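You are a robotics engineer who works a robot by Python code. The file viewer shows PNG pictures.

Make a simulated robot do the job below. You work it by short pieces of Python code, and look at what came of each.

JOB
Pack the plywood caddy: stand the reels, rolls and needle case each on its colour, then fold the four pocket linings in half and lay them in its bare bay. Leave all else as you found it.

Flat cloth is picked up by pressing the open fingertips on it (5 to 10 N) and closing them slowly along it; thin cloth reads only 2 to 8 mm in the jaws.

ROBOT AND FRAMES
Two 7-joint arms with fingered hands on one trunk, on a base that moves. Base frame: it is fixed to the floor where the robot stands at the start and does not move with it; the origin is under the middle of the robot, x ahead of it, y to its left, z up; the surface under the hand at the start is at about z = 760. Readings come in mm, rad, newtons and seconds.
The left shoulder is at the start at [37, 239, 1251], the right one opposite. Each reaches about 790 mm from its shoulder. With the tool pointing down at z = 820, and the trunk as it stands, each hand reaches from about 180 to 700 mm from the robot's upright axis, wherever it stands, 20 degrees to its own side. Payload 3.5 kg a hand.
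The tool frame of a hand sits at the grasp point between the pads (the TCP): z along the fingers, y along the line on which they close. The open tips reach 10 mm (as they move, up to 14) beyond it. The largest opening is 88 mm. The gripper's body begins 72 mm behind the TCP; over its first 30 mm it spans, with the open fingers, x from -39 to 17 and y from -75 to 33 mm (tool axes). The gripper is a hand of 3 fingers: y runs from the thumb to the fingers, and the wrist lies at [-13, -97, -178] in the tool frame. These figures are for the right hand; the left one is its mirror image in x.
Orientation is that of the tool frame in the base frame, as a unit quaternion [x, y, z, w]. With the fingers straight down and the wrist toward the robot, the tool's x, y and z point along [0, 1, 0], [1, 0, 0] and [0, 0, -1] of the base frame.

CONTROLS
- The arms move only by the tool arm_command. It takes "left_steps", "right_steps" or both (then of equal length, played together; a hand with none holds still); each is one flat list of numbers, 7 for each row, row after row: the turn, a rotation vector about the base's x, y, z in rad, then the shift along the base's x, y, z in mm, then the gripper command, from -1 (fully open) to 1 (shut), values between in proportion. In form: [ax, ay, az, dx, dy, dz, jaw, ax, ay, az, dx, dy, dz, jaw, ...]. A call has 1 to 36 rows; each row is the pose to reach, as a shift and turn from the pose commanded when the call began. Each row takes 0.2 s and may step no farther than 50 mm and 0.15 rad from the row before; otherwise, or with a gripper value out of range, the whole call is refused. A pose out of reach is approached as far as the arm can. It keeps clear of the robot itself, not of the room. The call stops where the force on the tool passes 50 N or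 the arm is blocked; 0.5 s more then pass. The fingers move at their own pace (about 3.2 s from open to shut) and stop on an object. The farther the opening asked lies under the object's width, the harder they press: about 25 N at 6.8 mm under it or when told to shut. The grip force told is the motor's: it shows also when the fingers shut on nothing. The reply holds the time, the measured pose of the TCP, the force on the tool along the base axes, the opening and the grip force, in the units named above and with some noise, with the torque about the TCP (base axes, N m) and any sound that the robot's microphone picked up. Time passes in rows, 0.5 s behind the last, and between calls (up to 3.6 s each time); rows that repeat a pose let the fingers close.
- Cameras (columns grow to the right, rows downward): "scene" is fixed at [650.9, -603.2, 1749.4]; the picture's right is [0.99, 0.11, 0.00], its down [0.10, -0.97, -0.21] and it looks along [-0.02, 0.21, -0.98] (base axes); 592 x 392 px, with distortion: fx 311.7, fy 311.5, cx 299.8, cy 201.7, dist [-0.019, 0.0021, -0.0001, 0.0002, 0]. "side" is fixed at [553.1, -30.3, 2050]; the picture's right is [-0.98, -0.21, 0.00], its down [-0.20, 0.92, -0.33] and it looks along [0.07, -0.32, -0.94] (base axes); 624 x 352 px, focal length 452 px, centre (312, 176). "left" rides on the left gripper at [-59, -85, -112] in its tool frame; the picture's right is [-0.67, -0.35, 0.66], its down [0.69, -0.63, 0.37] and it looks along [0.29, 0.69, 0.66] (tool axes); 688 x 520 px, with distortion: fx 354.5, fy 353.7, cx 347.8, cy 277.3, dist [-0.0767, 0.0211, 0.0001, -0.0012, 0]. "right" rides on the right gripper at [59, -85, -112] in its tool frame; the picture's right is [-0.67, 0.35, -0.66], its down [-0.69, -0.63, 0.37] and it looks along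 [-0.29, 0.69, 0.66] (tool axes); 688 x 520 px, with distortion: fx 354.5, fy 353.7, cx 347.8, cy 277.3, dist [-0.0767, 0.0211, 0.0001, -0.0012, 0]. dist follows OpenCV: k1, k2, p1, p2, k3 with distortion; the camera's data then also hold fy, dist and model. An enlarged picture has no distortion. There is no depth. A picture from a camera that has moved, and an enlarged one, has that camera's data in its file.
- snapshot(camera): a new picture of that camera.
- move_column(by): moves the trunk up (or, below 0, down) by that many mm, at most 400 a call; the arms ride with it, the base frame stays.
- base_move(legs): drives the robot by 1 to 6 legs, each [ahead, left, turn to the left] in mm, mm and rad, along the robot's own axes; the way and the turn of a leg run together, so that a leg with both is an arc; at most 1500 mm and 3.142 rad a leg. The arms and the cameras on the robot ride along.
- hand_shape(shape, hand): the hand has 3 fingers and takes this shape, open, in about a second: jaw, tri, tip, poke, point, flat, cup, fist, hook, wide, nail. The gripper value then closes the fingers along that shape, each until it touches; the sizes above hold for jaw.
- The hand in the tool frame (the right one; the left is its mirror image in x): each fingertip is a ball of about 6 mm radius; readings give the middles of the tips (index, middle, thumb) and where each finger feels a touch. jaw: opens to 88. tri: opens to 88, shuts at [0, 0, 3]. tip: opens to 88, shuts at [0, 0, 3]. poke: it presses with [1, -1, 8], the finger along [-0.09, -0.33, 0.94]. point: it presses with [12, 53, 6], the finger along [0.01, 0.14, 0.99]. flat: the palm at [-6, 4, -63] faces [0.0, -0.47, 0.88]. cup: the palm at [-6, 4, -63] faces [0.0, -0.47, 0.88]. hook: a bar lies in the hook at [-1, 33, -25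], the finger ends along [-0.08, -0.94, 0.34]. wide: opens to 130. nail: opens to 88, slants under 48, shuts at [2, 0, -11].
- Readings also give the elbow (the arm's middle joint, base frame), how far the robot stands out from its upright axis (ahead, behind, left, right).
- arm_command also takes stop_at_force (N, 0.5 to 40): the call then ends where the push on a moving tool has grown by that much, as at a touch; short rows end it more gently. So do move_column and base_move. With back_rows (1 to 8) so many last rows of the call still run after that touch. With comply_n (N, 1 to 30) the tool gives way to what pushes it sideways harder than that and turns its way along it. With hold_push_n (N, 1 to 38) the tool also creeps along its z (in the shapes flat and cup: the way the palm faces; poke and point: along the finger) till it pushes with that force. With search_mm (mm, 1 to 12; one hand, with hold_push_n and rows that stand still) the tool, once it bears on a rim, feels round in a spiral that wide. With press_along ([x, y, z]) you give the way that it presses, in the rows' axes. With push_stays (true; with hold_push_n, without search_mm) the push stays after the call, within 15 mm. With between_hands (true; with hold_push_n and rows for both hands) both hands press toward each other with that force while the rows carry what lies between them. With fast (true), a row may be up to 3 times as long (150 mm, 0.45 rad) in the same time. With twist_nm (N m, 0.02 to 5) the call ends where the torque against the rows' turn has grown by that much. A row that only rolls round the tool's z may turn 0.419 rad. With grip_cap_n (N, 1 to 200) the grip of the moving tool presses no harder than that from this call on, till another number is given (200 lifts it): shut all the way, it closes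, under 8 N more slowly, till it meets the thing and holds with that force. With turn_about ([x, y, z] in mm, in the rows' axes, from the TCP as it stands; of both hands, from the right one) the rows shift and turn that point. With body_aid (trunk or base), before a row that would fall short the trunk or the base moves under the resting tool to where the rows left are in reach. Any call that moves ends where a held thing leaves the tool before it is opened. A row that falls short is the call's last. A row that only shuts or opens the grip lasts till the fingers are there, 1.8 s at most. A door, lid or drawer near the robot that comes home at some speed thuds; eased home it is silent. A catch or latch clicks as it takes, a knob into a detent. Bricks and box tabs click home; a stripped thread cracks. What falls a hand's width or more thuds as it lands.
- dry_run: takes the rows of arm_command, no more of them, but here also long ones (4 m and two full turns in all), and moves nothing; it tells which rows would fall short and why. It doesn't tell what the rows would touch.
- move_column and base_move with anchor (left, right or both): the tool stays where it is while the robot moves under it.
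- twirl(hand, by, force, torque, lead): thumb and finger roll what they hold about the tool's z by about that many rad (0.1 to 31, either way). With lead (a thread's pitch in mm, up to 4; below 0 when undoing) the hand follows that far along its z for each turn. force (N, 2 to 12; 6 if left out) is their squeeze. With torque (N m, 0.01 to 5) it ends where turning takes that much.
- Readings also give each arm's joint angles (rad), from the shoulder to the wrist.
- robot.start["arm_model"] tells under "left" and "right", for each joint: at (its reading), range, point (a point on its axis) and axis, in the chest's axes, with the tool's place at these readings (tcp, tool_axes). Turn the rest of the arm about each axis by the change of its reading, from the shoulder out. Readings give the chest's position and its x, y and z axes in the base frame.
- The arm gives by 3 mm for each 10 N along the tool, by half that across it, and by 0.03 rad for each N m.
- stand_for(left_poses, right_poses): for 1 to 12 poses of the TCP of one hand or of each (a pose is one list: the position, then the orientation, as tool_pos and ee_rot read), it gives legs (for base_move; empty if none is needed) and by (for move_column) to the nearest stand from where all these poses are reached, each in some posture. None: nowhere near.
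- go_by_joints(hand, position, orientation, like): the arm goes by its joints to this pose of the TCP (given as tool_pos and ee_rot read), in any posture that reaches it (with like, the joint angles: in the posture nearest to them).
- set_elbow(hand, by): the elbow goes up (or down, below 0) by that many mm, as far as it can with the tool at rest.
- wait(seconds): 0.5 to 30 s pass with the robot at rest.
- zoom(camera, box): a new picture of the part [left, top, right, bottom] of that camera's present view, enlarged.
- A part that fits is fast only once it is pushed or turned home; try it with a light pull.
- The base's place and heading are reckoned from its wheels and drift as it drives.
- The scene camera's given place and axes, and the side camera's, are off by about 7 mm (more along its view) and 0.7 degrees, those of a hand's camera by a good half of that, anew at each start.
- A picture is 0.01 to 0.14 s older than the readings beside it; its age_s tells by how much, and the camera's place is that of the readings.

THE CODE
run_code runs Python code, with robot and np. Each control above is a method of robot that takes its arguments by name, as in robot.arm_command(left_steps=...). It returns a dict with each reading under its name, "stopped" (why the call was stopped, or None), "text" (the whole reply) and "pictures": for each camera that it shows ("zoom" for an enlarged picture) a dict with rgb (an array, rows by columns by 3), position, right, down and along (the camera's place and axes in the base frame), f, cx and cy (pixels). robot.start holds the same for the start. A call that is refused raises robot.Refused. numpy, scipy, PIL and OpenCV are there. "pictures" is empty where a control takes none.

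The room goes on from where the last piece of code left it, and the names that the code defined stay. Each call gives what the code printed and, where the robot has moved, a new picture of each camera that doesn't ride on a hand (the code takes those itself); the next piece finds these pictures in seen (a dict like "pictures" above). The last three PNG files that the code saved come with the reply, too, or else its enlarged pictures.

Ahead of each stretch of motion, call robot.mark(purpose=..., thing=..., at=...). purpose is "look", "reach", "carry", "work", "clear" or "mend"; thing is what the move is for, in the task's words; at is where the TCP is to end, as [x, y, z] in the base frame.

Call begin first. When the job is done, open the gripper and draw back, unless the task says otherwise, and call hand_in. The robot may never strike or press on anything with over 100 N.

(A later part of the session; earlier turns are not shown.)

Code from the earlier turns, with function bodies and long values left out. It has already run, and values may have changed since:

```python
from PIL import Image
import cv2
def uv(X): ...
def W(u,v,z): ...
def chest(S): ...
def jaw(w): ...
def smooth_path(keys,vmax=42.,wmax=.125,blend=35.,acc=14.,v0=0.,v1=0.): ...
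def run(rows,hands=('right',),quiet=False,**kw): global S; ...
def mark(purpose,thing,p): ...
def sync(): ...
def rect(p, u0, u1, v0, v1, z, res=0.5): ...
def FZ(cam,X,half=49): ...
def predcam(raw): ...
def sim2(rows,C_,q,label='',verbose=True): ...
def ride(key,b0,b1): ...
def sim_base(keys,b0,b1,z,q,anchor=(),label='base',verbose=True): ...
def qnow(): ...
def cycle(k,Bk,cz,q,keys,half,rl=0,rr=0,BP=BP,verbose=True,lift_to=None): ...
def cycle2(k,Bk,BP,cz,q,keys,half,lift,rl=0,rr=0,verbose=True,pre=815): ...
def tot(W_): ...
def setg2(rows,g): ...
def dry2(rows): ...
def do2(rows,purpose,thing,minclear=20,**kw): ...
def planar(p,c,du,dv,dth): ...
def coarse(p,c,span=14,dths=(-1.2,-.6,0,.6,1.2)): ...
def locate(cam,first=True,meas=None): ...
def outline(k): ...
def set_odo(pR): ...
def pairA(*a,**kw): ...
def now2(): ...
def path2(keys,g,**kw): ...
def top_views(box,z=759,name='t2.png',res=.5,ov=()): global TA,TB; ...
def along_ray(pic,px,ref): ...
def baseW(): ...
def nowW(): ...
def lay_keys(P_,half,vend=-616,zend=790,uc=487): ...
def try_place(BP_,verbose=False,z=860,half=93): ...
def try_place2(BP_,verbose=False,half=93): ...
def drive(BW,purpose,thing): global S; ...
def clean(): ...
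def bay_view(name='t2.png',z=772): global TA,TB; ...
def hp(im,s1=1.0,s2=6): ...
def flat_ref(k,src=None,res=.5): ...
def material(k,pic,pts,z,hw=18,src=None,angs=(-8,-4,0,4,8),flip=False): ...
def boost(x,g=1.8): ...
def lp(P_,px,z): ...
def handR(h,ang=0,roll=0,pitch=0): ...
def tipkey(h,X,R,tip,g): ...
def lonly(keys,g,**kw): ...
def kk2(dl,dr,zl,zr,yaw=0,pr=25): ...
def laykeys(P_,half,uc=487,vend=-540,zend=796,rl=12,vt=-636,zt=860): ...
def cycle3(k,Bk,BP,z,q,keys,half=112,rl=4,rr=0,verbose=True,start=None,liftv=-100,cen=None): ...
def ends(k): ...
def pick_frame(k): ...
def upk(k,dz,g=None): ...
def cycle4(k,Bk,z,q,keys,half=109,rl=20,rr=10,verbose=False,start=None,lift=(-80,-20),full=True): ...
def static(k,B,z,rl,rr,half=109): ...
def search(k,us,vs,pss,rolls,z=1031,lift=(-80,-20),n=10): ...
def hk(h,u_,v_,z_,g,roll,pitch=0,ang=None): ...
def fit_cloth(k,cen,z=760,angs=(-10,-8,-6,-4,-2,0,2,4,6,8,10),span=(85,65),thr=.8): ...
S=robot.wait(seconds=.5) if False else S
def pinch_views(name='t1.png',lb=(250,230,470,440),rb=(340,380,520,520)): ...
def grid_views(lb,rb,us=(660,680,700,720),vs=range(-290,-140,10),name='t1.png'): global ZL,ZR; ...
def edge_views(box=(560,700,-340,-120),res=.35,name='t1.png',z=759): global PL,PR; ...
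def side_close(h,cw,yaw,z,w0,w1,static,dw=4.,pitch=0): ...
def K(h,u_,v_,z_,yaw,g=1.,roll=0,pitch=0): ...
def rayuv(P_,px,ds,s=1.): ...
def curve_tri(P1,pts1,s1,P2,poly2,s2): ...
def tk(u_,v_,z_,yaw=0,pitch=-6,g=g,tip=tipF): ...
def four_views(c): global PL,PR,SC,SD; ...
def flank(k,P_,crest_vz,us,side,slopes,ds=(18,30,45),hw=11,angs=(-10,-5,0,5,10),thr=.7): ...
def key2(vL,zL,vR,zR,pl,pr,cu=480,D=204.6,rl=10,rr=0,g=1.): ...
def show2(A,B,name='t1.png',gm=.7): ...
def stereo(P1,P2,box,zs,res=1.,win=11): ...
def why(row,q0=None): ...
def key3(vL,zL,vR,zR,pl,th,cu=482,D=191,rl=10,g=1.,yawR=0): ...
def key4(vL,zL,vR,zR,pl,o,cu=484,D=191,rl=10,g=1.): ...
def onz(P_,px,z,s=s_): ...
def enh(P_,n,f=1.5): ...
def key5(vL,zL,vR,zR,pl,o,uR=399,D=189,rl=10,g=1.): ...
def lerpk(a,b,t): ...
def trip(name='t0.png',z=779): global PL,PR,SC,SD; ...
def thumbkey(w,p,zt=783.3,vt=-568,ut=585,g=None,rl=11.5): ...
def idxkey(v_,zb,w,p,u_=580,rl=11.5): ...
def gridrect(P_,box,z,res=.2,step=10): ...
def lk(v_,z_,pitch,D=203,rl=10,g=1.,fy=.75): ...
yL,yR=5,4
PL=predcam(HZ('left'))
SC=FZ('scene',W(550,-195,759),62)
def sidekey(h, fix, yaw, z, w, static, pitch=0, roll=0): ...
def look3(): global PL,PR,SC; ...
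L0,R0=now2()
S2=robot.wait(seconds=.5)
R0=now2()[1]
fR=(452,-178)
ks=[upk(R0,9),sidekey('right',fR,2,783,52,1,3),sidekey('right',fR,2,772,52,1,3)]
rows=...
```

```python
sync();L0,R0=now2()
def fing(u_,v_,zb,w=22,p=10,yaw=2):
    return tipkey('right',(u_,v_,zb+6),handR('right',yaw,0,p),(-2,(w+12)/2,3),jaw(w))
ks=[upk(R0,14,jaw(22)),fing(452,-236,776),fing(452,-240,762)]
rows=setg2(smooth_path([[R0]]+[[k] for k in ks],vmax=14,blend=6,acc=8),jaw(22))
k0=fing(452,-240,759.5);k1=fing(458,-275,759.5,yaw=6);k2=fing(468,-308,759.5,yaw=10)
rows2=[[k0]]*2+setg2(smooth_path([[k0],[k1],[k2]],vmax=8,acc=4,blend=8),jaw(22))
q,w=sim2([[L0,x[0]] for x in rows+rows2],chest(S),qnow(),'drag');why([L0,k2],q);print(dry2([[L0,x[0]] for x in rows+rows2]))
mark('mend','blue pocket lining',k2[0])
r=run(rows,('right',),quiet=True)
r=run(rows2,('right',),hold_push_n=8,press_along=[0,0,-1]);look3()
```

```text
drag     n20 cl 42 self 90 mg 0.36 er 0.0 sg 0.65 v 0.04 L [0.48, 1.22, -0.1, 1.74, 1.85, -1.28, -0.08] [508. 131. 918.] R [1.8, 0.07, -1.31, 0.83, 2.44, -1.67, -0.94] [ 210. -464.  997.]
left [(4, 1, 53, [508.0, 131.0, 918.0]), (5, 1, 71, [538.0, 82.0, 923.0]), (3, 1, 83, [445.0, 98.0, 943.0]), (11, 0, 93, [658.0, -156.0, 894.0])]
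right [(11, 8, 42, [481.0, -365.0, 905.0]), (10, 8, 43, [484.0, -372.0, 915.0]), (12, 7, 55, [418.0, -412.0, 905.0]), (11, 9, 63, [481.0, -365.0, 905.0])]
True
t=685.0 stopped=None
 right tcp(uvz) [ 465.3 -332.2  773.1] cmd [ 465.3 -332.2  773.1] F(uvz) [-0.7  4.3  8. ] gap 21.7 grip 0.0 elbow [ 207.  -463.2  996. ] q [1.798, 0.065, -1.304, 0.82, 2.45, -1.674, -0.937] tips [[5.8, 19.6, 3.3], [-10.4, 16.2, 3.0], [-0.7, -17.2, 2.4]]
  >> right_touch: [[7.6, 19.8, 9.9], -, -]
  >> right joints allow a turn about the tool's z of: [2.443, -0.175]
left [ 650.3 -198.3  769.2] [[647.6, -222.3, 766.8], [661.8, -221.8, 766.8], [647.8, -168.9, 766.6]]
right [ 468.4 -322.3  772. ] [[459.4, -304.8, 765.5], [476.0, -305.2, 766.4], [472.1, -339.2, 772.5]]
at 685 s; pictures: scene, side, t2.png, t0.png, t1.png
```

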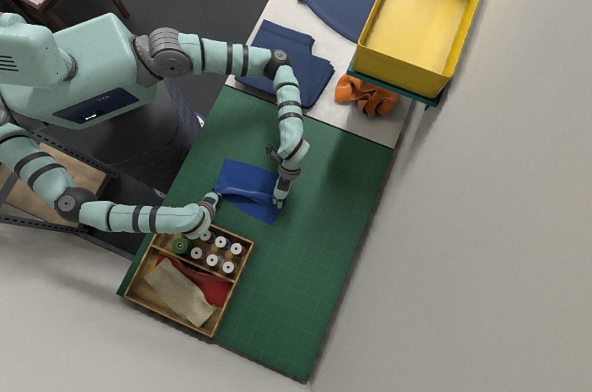

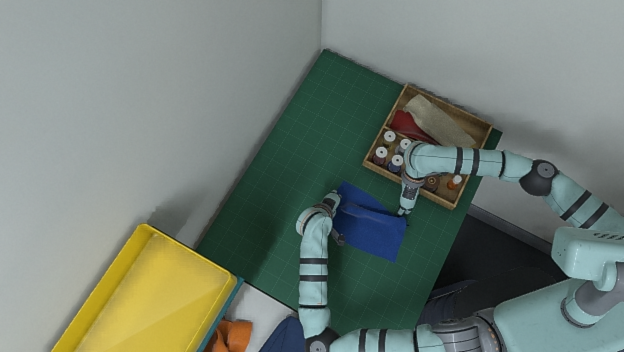

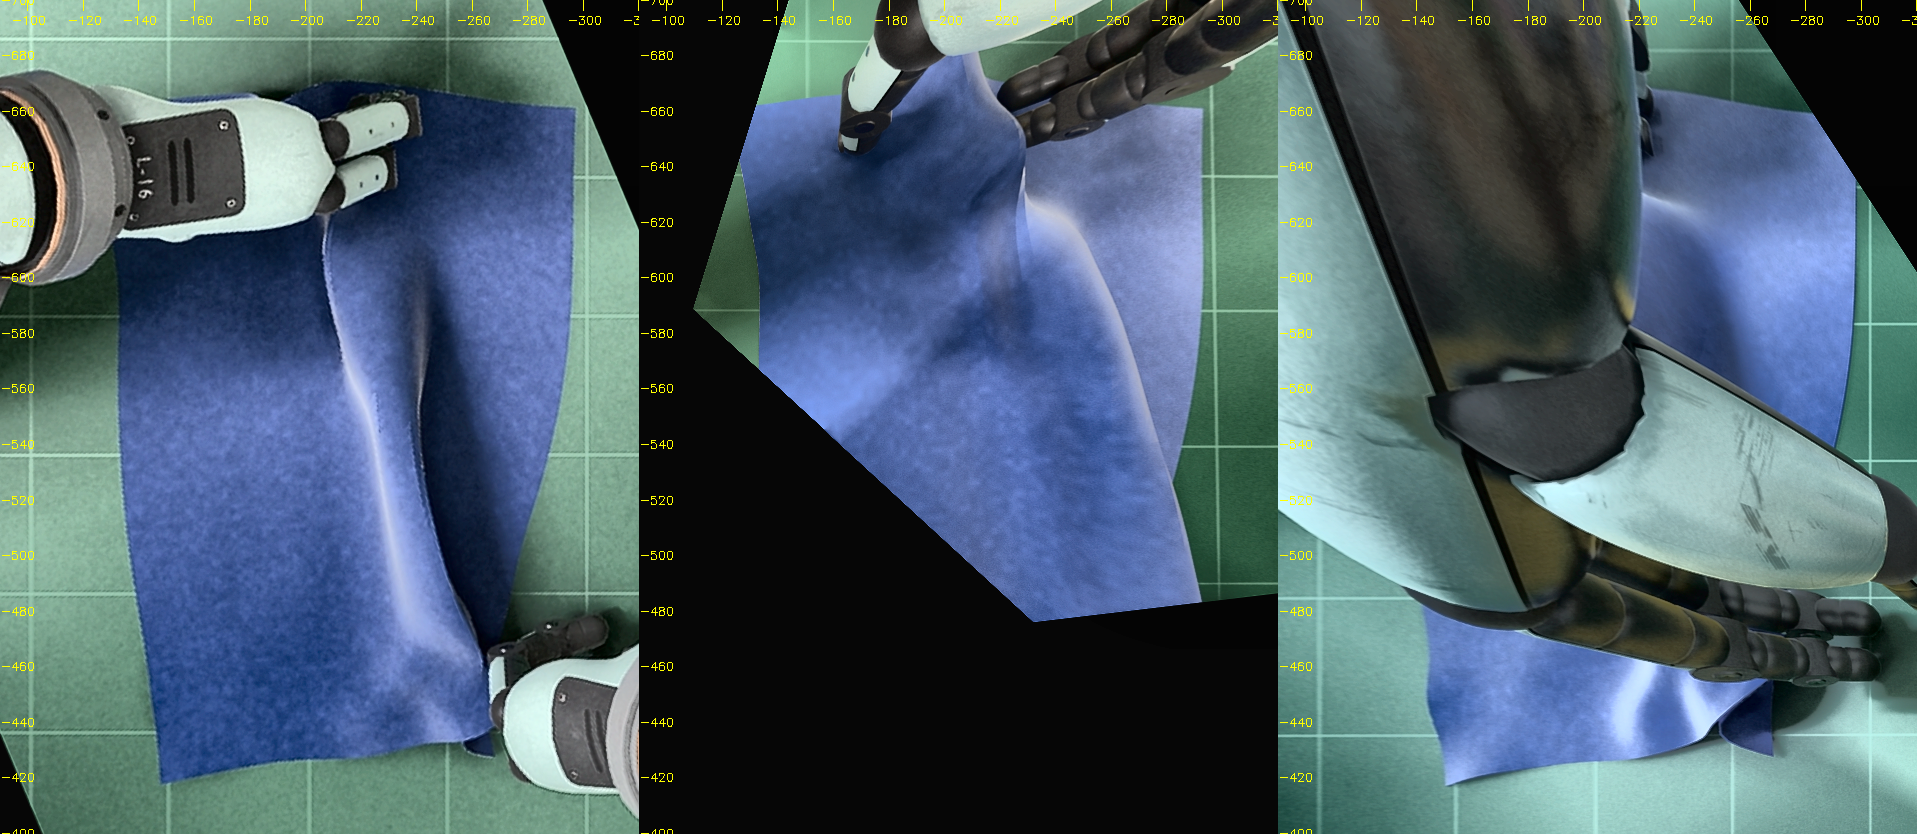

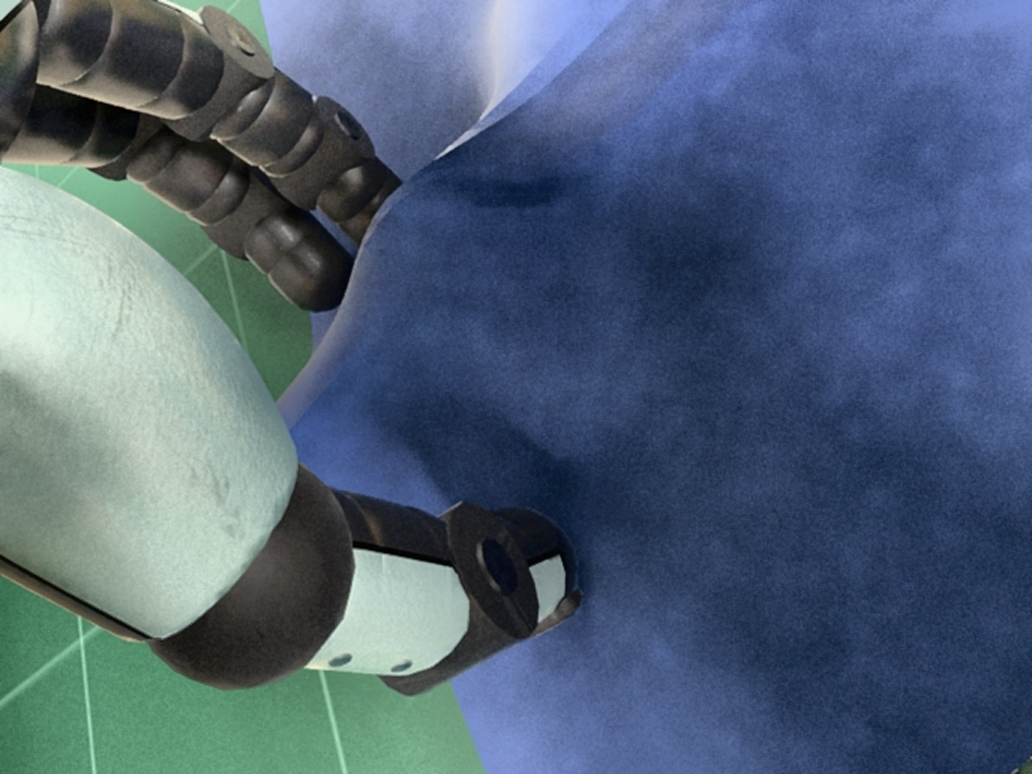

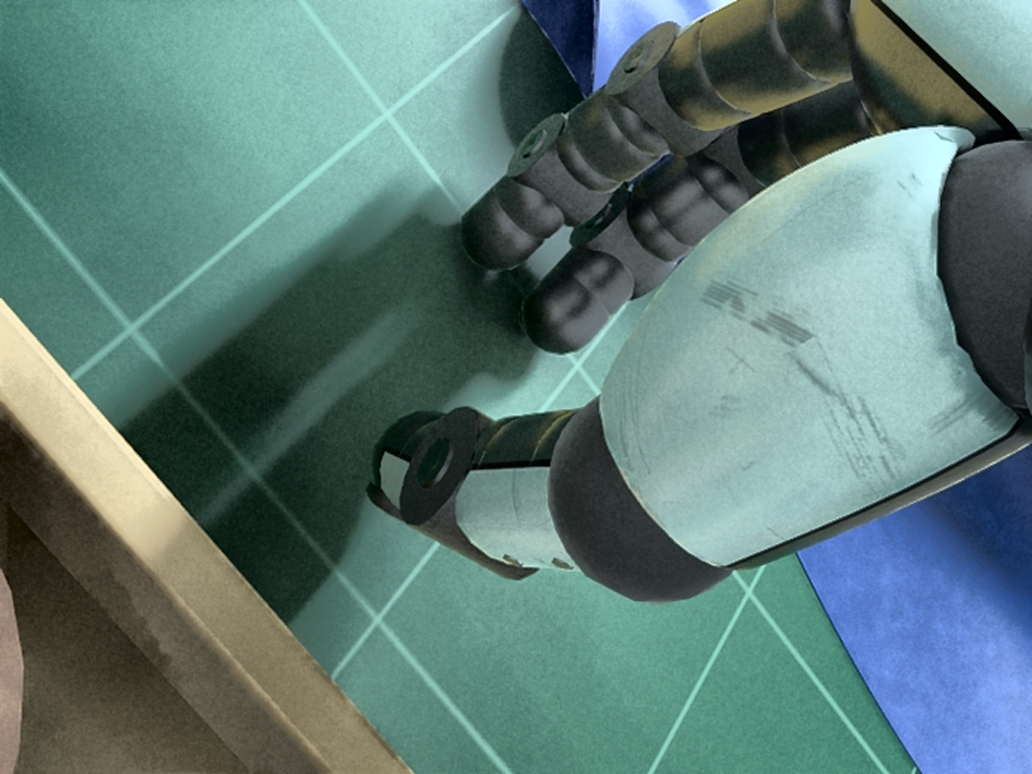

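```python
import inspect
look3()
print(S['text'])
```

```text
left [ 650.3 -198.3  769.2] [[647.6, -222.3, 766.8], [661.8, -221.8, 766.8], [647.8, -168.9, 766.6]]
right [ 468.4 -322.3  772. ] [[459.4, -304.8, 765.5], [476.0, -305.2, 766.4], [472.1, -339.2, 772.5]]
clock: 685.0
left_tool_pos: [562.6, -390.5, 770.3]
left_ee_rot: [0.994, -0.112, 0.0, 0.011]
left_wrist_force: [-1.1, 1.9, 7.0]
left_wrist_torque: [0.38, -0.33, -0.01]
left_finger_gap: 42.0
left_grasp_force: 1.7
left_shape: jaw
left_fingertips: [[-5.0, 23.6, 2.9], [9.2, 24.4, 3.0], [0.2, -29.5, 2.0]]
left_joint angles: [0.475, 1.225, -0.091, 1.742, 1.859, -1.279, -0.086]
left_elbow: [521.0, -18.0, 920.0]
right_tool_pos: [351.0, -451.3, 773.1]
right_ee_rot: [0.072, 0.994, -0.082, -0.006]
right_wrist_force: [0.5, 4.3, 8.0]
right_wrist_torque: [0.21, 0.15, -0.02]
right_finger_gap: 21.7
right_grasp_force: 0.0
right_shape: jaw
right_fingertips: [[5.8, 19.6, 3.3], [-10.4, 16.2, 3.0], [-0.7, -17.2, 2.4]]
right_touch: [[7.6, 19.8, 9.9], -, -]
right_joint angles: [1.798, 0.065, -1.304, 0.82, 2.45, -1.674, -0.937]
right_elbow: [66.0, -503.0, 996.0]
right joints allow a turn about the tool's z of: [2.443, -0.175]
trunk travel left (down, up): [-120.0, 335.0]
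robot x, y, heading: [-17.6, -96.6, -1.072]
stands out: [600.0, 260.0, 580.0, 310.0]
chest position: [10.5, -148.0, 1032.3]
chest axes: [[0.4562, -0.8406, -0.2919], [0.8786, 0.4775, -0.002], [0.1411, -0.2555, 0.9565]]
at 685 s; pictures: t2.png, t0.png, t1.png
```

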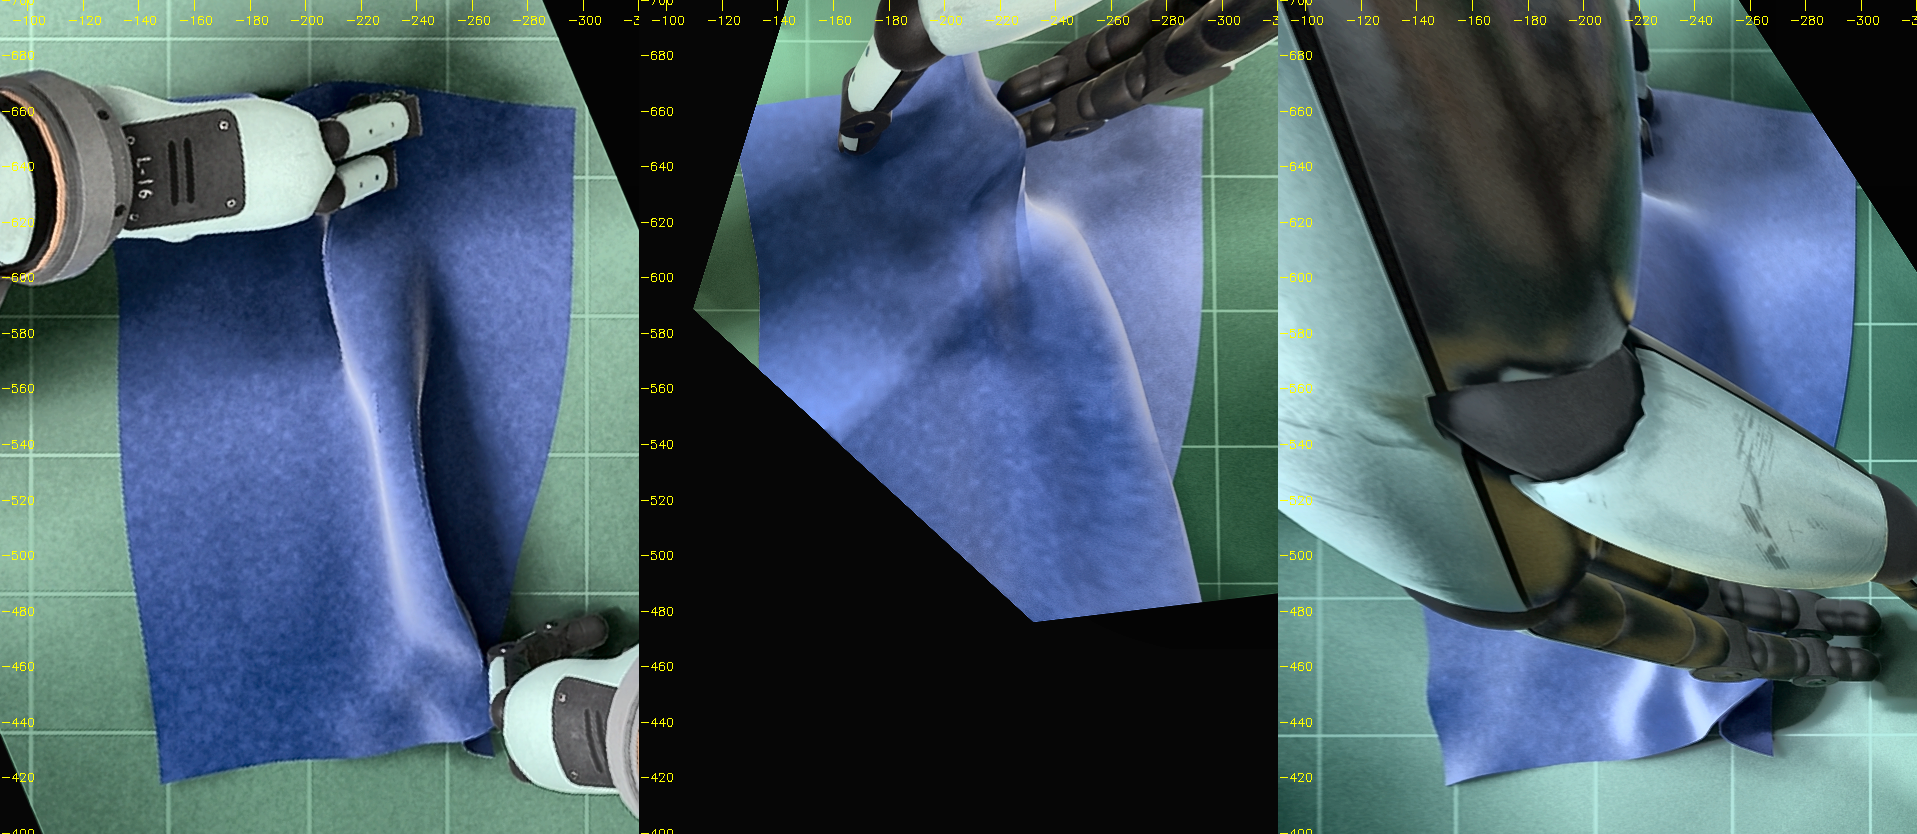

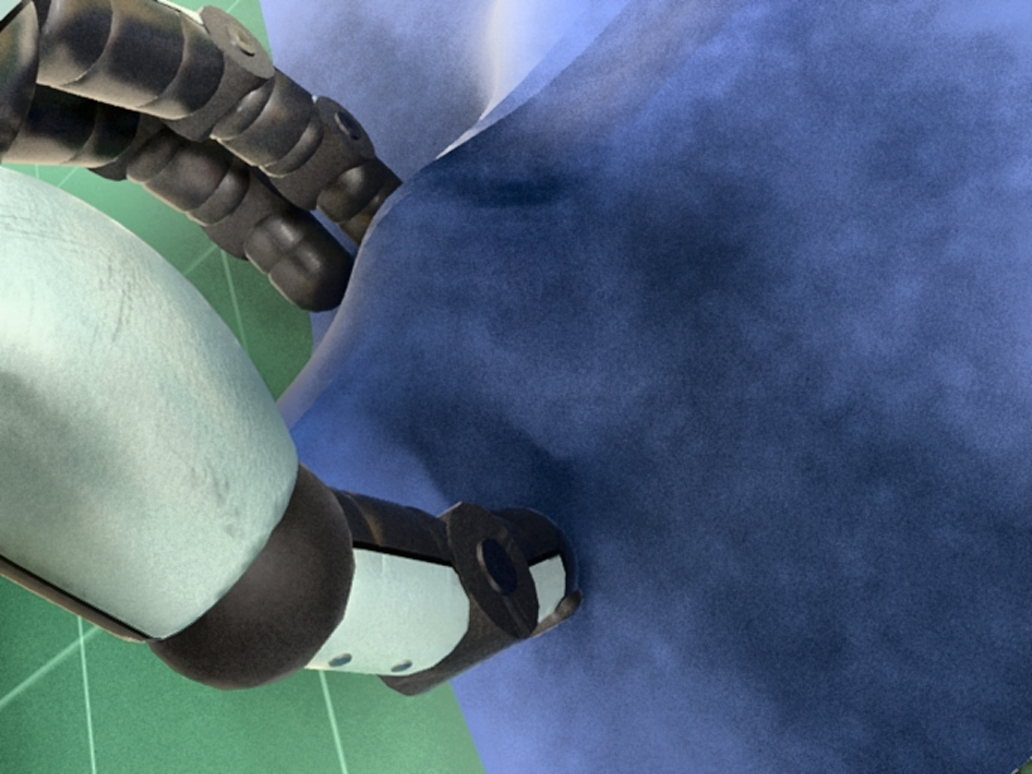

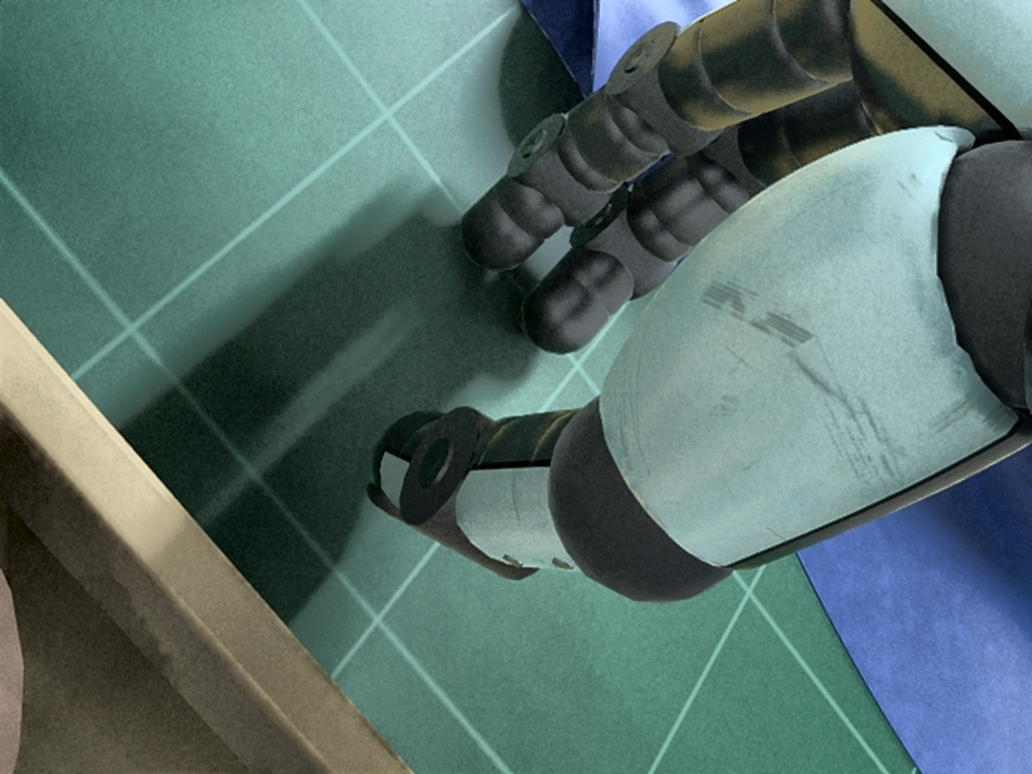

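```python
SDn=FZ('side',W(480,-230,770),45);SCn=FZ('scene',W(480,-230,770),40)
enh(SDn,'t0.png');enh(SCn,'t1.png')
Image.fromarray(cv2.resize(PL['rgb'],(1376,1040))).save('t2.png')
for r in material('blue',SC,[(450,-170),(450,-195),(500,-165),(500,-195),(550,-160),(550,-185),(600,-160),(600,-185),(640,-270),(600,-270),(560,-268)],759): print(r)
for P_ in (SDn,SCn): print(uv(np.array(P_['position'])))
```

```text
(450, -170, 0.81, -94.5, 73.0, -8.0)
(450, -195, 0.76, -97.0, 48.0, -8.0)
(500, -165, 0.81, -43.5, 71.5, -8.0)
(500, -195, 0.75, -46.0, 40.5, -8.0)
(550, -160, 0.68, 7.0, 70.0, -8.0)
(550, -185, 0.66, 4.5, 44.5, -4.0)
(600, -160, 0.44, 77.0, -101.0, 0.0)
(600, -185, 0.56, 116.0, 101.0, -4.0)
(640, -270, 0.65, 100.0, -72.5, 4.0)
(600, -270, 0.68, 59.0, -77.0, 8.0)
(560, -268, 0.47, 18.0, -81.0, 8.0)
[ 533.6  128.3 2052.9]
[ 791.7 -386.3 1756.6]
at 685 s; pictures: t0.png, t1.png, t2.png
```

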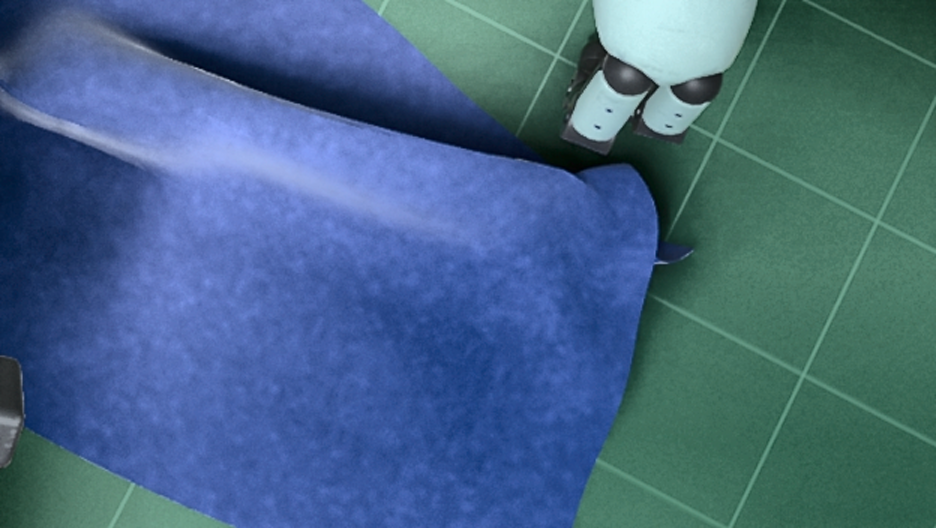

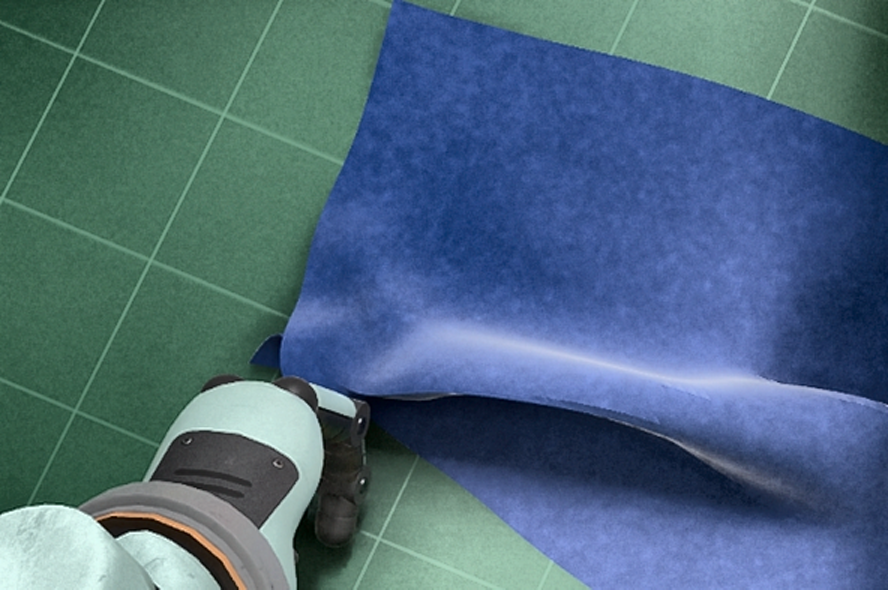

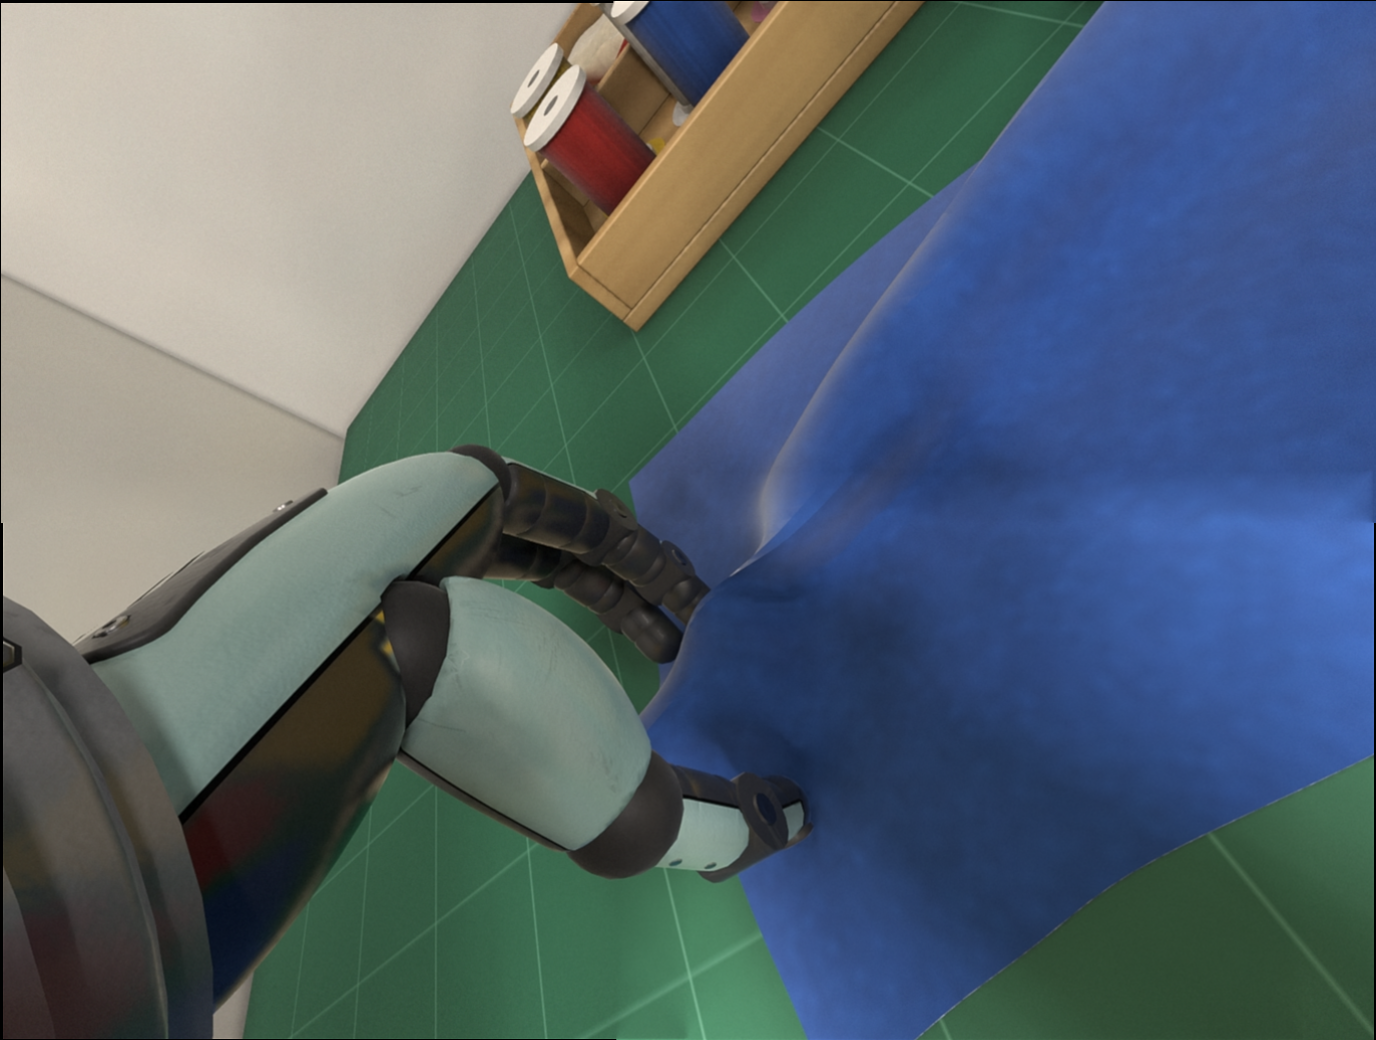

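```python
ZL=predcam(robot.zoom(camera='left',box=[280,200,560,470])['pictures']['zoom'])
flank('blue',ZL,(-208,783),(640,625),1,(20,30,40,50),ds=(18,28),thr=.55)
sync()
l0,r0=now2()
print(l0[2],r0[2],jaw(42))
zl=776.5
Lk=[upk(l0,3,jaw(42)),K('left',650.3,-198.3,zl,5,jaw(42))]
for w,v_ in ((34,-199.5),(26,-201),(18,-202.5),(10,-204)): Lk.append(K('left',651,v_,zl,5,jaw(w)))
Lk+= [K('left',651,-204,zl,5,1.)]*5
Rk=[upk(r0,5,jaw(22)),K('right',468,-322,790,9,jaw(22),0,9),K('right',466,-316,806,8,jaw(30),0,7),K('right',462,-300,815,6,jaw(38),0,5),K('right',458,-280,818,3,jaw(46),0,3),K('right',455,-262,817,1,jaw(52),0,1),K('right',454,-250,814,0,jaw(52),0,0),K('right',453,-244,812,0,jaw(52),0,0)]
Rk+=[Rk[-1]]*(len(Lk)-len(Rk))
rows=[[a,b] for a,b in zip(Lk,Rk)]
print(sim2(rows,chest(S),qnow(),'x')[1],dry2(rows))
```

```text
-0.2272727272727273 0.5 0.045454545454545414
x        n11 cl 48 self 118 mg 0.36 er 0.0 sg 0.63 v 0.08 L [0.54, 1.23, -0.14, 1.73, 1.86, -1.32, -0.05] [514. 125. 923.] R [1.8, 0.12, -1.27, 1.1, 2.42, -1.43, -0.69] [ 204. -477. 1003.]
[np.float64(47.68313603294693), np.float64(117.73138340906806), np.float64(0.35552468581110475), np.float64(9.936929199994166e-09), np.float64(0.6290436678735398), np.float64(0.08277080060101016)] True
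at 685 s; pictures: scene, side, 2683_zoom.png
```

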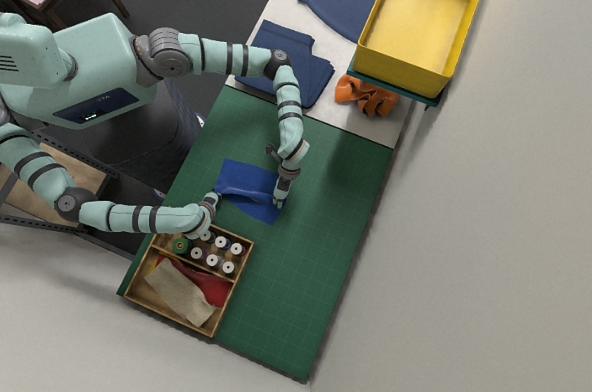

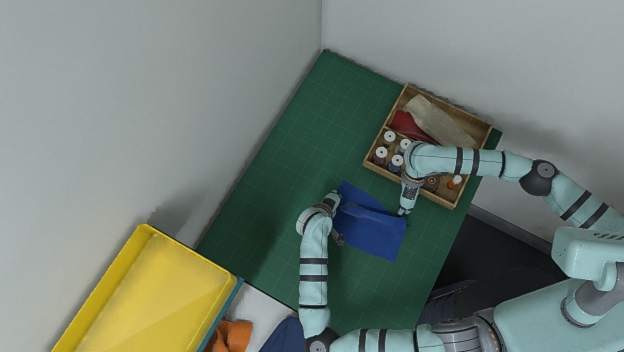

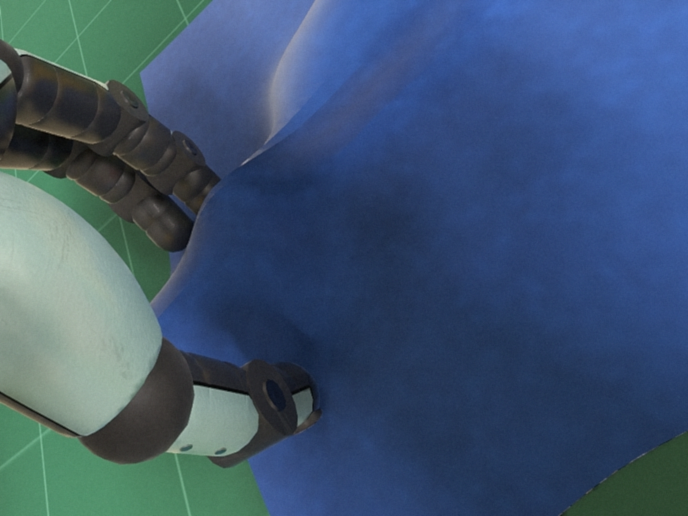

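```python
rows=[[ (a[0]-np.array([0,0,.7*(i>0)]),a[1],a[2]),b] for i,(a,b) in enumerate(rows)]
r=do2(rows,'reach','blue pocket lining',grip_cap_n=14)
look3()
```

```text
reach    n11 cl 48 self 118 mg 0.36 er 0.0 sg 0.63 v 0.08 L [0.54, 1.23, -0.14, 1.73, 1.86, -1.32, -0.05] [514. 125. 923.] R [1.8, 0.12, -1.27, 1.1, 2.42, -1.43, -0.69] [ 204. -477. 1003.]
t=687.7 stopped=None
 left tcp(uvz) [ 651.  -220.6  774.1] cmd [ 651.2 -219.2  776.9] F(uvz) [ 0.2 -0.5  0.6] gap 0.0 grip 5.1 elbow [508.3 125.5 924. ] q [0.517, 1.234, -0.12, 1.74, 1.864, -1.306, -0.058] tips [[-6.3, 3.6, 4.0], [10.0, 1.4, 4.9], [0.4, -8.6, 2.6]]
 right tcp(uvz) [ 452.8 -256.   809.4] cmd [ 452.1 -253.5  813.1] F(uvz) [ 1.  -1.7 -0.9] gap 52.8 grip 0.1 elbow [ 201.8 -477.3 1004. ] q [1.808, 0.117, -1.274, 1.101, 2.414, -1.429, -0.682] tips [[5.6, 31.5, 4.2], [-9.1, 31.8, 2.9], [-0.4, -33.1, 3.2]]
  >> left_mean force: [-0.03, -0.36, 0.26]
  >> right_mean force: [0.43, -1.7, -0.89]
  >> left joints allow a turn about the tool's z of: [1.571, -1.92]
  >> right joints allow a turn about the tool's z of: [1.571, -0.349]
left [ 650.8 -205.4  773. ] [[644.8, -209.5, 769.0], [660.9, -206.0, 768.1], [650.5, -196.8, 770.4]]
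right [ 453.7 -246.4  808.3] [[448.1, -215.0, 803.7], [462.8, -214.7, 805.0], [454.2, -279.6, 805.5]]
at 688 s; pictures: scene, side, t2.png, t0.png, t1.png
```

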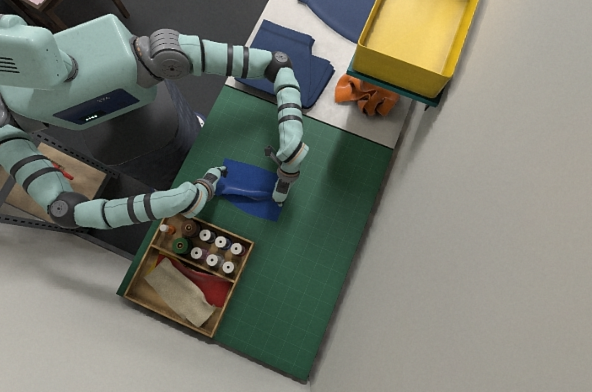

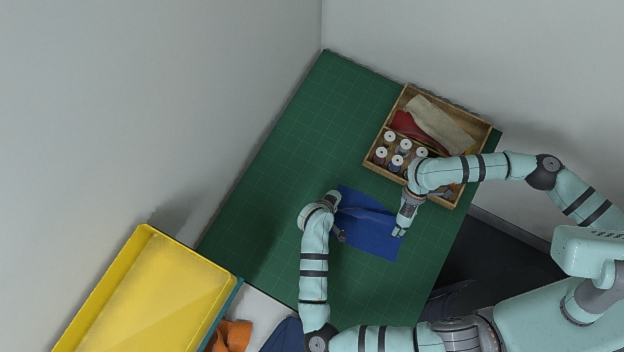

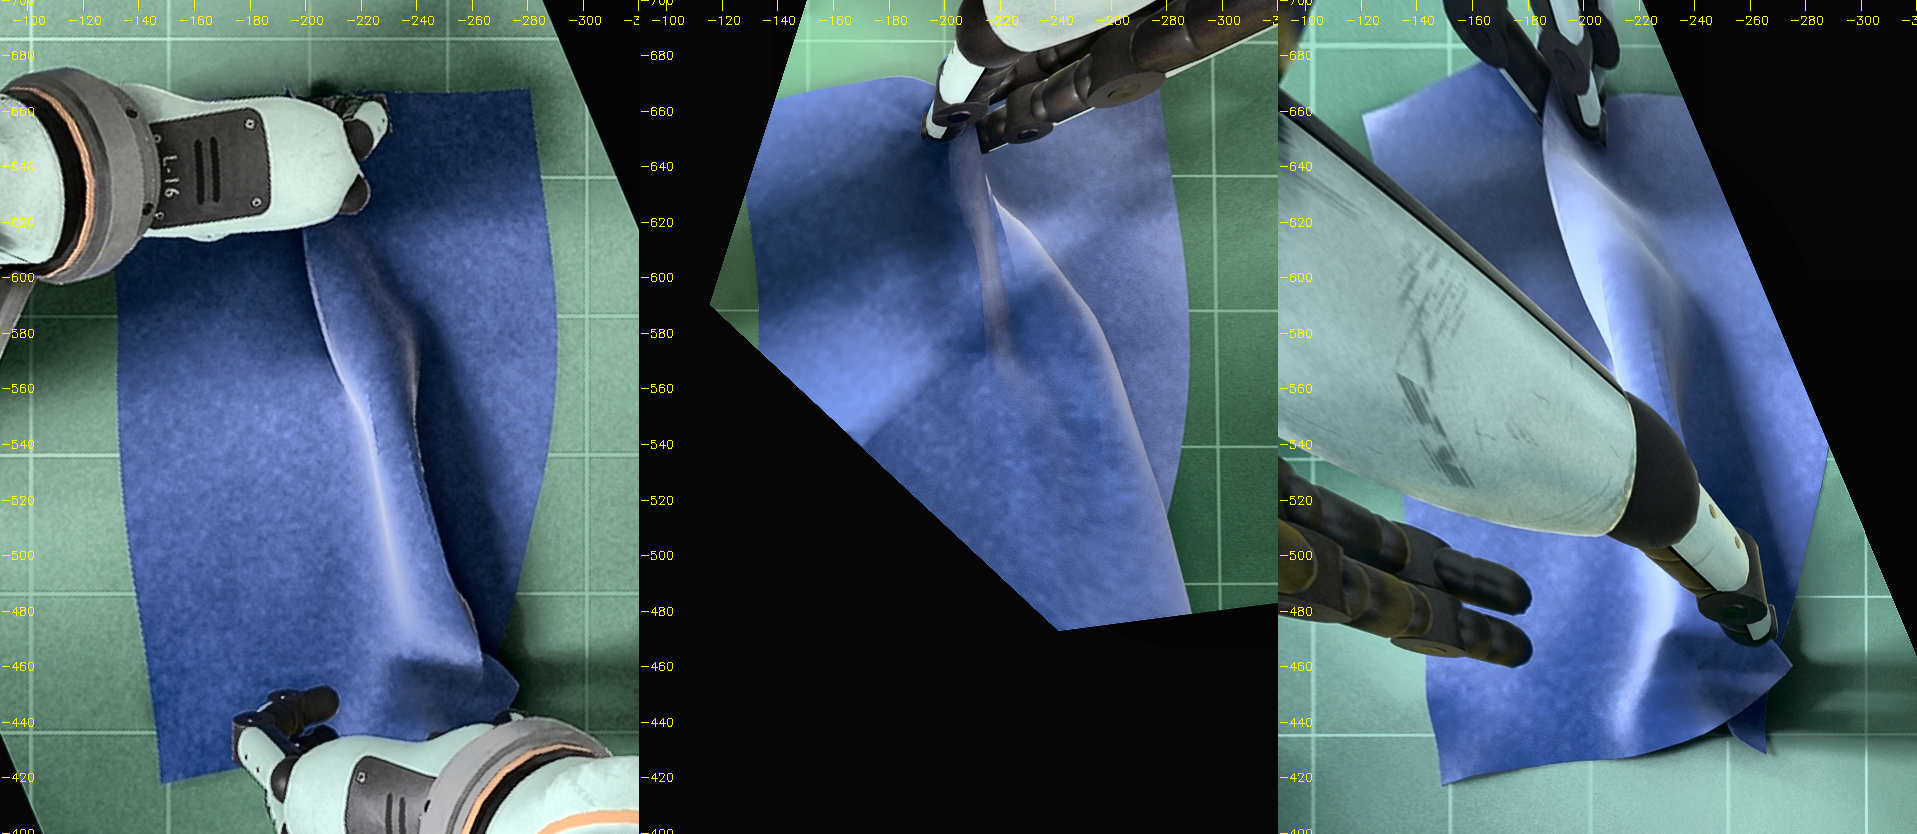

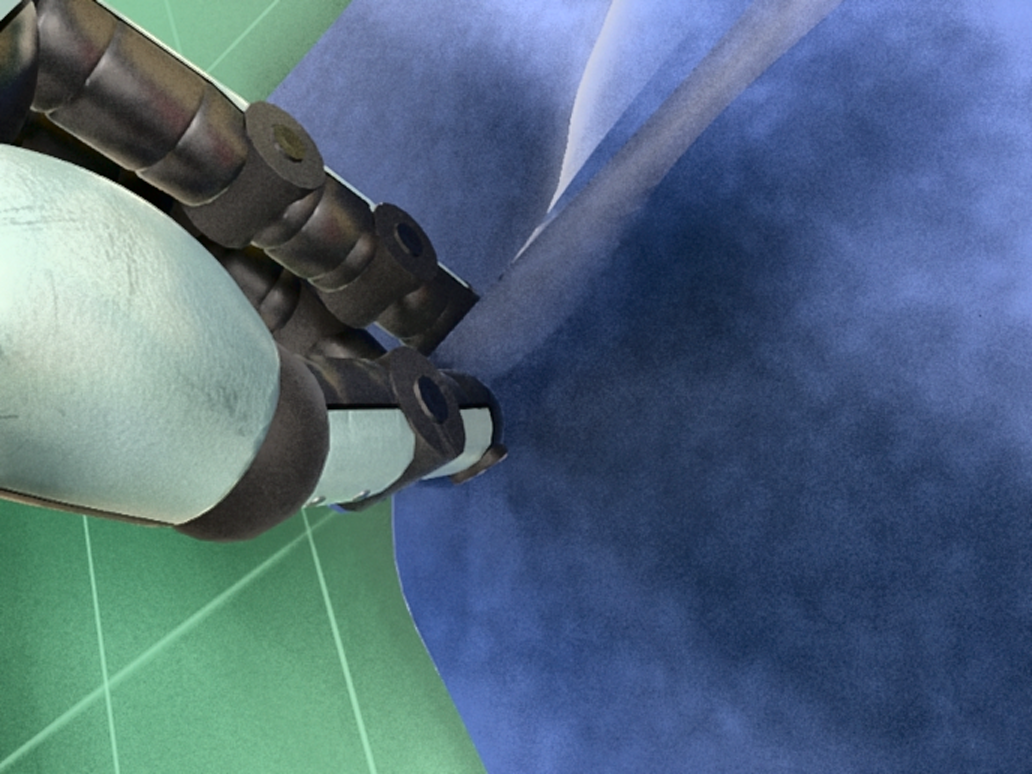

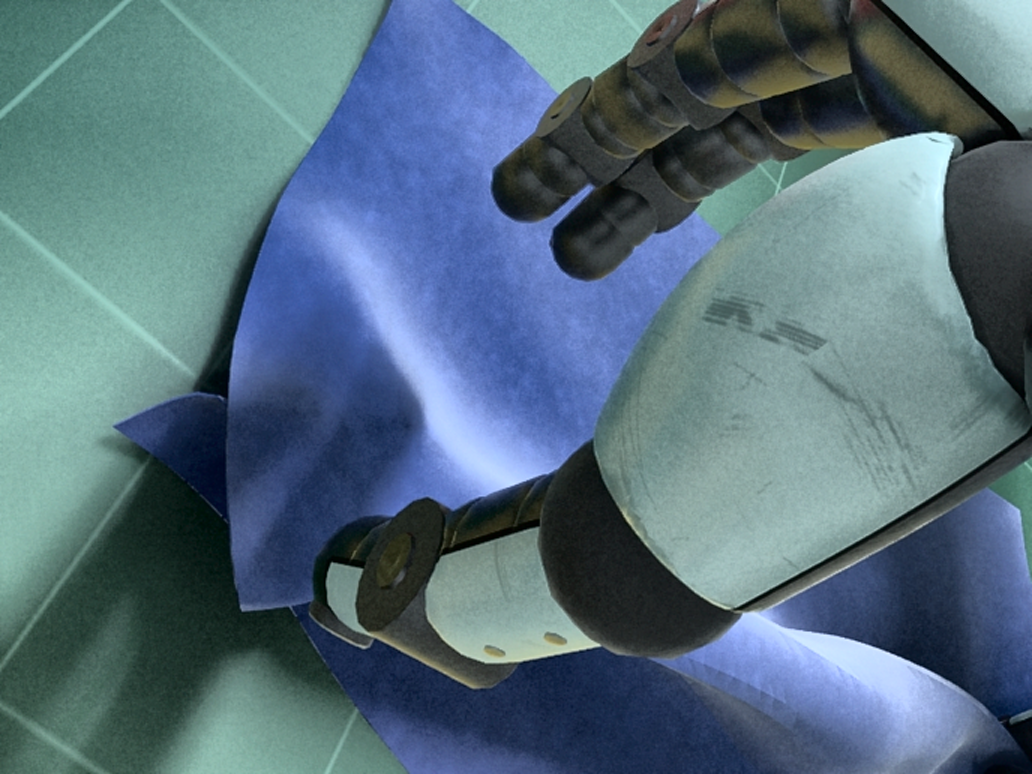

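```python
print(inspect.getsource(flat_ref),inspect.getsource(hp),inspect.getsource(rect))
ZR=predcam(robot.zoom(camera='right',box=[230,240,450,460])['pictures']['zoom'])
SCn=FZ('scene',W(480,-230,770),50)
def affm(k,P_,pts,z,hw=9,angs=range(-40,15,6),svs=(.7,.85,1,1.2),shs=(-.2,0,.2),xr=(-125,-30),yr=(-60,70)):
    ref,xs,ys=flat_ref(k);R_=hp(ref);ii=np.where((xs>=xr[0]-hw)&(xs<=xr[1]+hw))[0];jj=np.where((ys>=yr[0]-hw)&(ys<=yr[1]+hw))[0]
    R_=R_[ii[0]:ii[-1]+1,jj[0]:jj[-1]+1];xs=xs[ii];ys=ys[jj];out=[]
    for u_,v_ in pts:
        im=hp(rect(P_,u_-25,u_+25,v_-25,v_+25,z,.5)[0]);best=(0,)
        for a in angs:
            for sv in svs:
                for sh in shs:
                    M=np.vstack([cv2.getRotationMatrix2D((50,50),a,1),[0,0,1]]);A=np.array([[sv,sh,50-50*sv-50*sh],[0,1,0],[0,0,1]])
                    t=cv2.warpAffine(im,(A@M)[:2],(100,100))[50-2*hw:50+2*hw,50-2*hw:50+2*hw]
                    m=cv2.matchTemplate(R_,t,cv2.TM_CCOEFF_NORMED);i,j=np.unravel_index(m.argmax(),m.shape)
                    if m[i,j]>best[0]: best=(round(float(m[i,j]),2),float(xs[i+2*hw]),float(ys[j+2*hw]),a,sv,sh)
        out.append((u_,v_)+best)
    return out
for nm,P_ in (('R',ZR),('S',SCn)):
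    for r in affm('blue',P_,[(u_,v_) for u_ in (450,465,480,495) for v_ in (-205,-220,-235,-250)],770): 
        if r[2]>.6: print(nm,r)
Image.fromarray(np.hstack([gridrect(P_,(410,530,-300,-170),770,.18) for P_ in (SCn,ZR)])).save('t2.png')
```

```text
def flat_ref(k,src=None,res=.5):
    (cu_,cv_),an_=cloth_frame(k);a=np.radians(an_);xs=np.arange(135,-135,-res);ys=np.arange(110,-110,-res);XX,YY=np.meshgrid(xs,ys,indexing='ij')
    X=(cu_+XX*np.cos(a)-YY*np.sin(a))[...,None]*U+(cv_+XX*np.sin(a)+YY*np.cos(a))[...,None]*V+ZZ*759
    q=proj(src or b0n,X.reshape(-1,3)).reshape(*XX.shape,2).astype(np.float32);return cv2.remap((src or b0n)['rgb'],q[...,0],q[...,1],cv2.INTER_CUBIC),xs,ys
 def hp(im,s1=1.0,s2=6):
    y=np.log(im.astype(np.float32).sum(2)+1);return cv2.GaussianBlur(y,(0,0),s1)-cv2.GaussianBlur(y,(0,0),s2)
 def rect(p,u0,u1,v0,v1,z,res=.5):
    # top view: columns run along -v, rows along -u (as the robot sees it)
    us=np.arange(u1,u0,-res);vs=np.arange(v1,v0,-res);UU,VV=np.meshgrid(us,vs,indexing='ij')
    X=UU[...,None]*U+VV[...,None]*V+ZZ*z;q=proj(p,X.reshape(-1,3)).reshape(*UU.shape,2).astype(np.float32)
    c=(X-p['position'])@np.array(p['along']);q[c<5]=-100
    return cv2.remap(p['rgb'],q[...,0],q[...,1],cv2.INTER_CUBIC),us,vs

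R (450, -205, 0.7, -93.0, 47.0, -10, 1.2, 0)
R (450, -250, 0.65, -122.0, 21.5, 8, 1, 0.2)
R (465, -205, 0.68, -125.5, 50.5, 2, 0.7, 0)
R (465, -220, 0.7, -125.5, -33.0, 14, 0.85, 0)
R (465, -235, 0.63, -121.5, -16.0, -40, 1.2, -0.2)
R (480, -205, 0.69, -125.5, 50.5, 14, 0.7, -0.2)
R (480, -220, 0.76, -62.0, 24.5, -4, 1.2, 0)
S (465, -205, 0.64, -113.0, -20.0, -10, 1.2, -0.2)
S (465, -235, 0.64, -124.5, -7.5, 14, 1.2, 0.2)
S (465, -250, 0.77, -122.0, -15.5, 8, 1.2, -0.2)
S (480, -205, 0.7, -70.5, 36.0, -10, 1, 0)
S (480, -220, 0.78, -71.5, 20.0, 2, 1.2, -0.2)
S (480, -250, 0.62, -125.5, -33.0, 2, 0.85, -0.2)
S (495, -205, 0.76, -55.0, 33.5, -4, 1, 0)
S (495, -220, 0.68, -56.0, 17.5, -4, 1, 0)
at 688 s; pictures: t2.png
```

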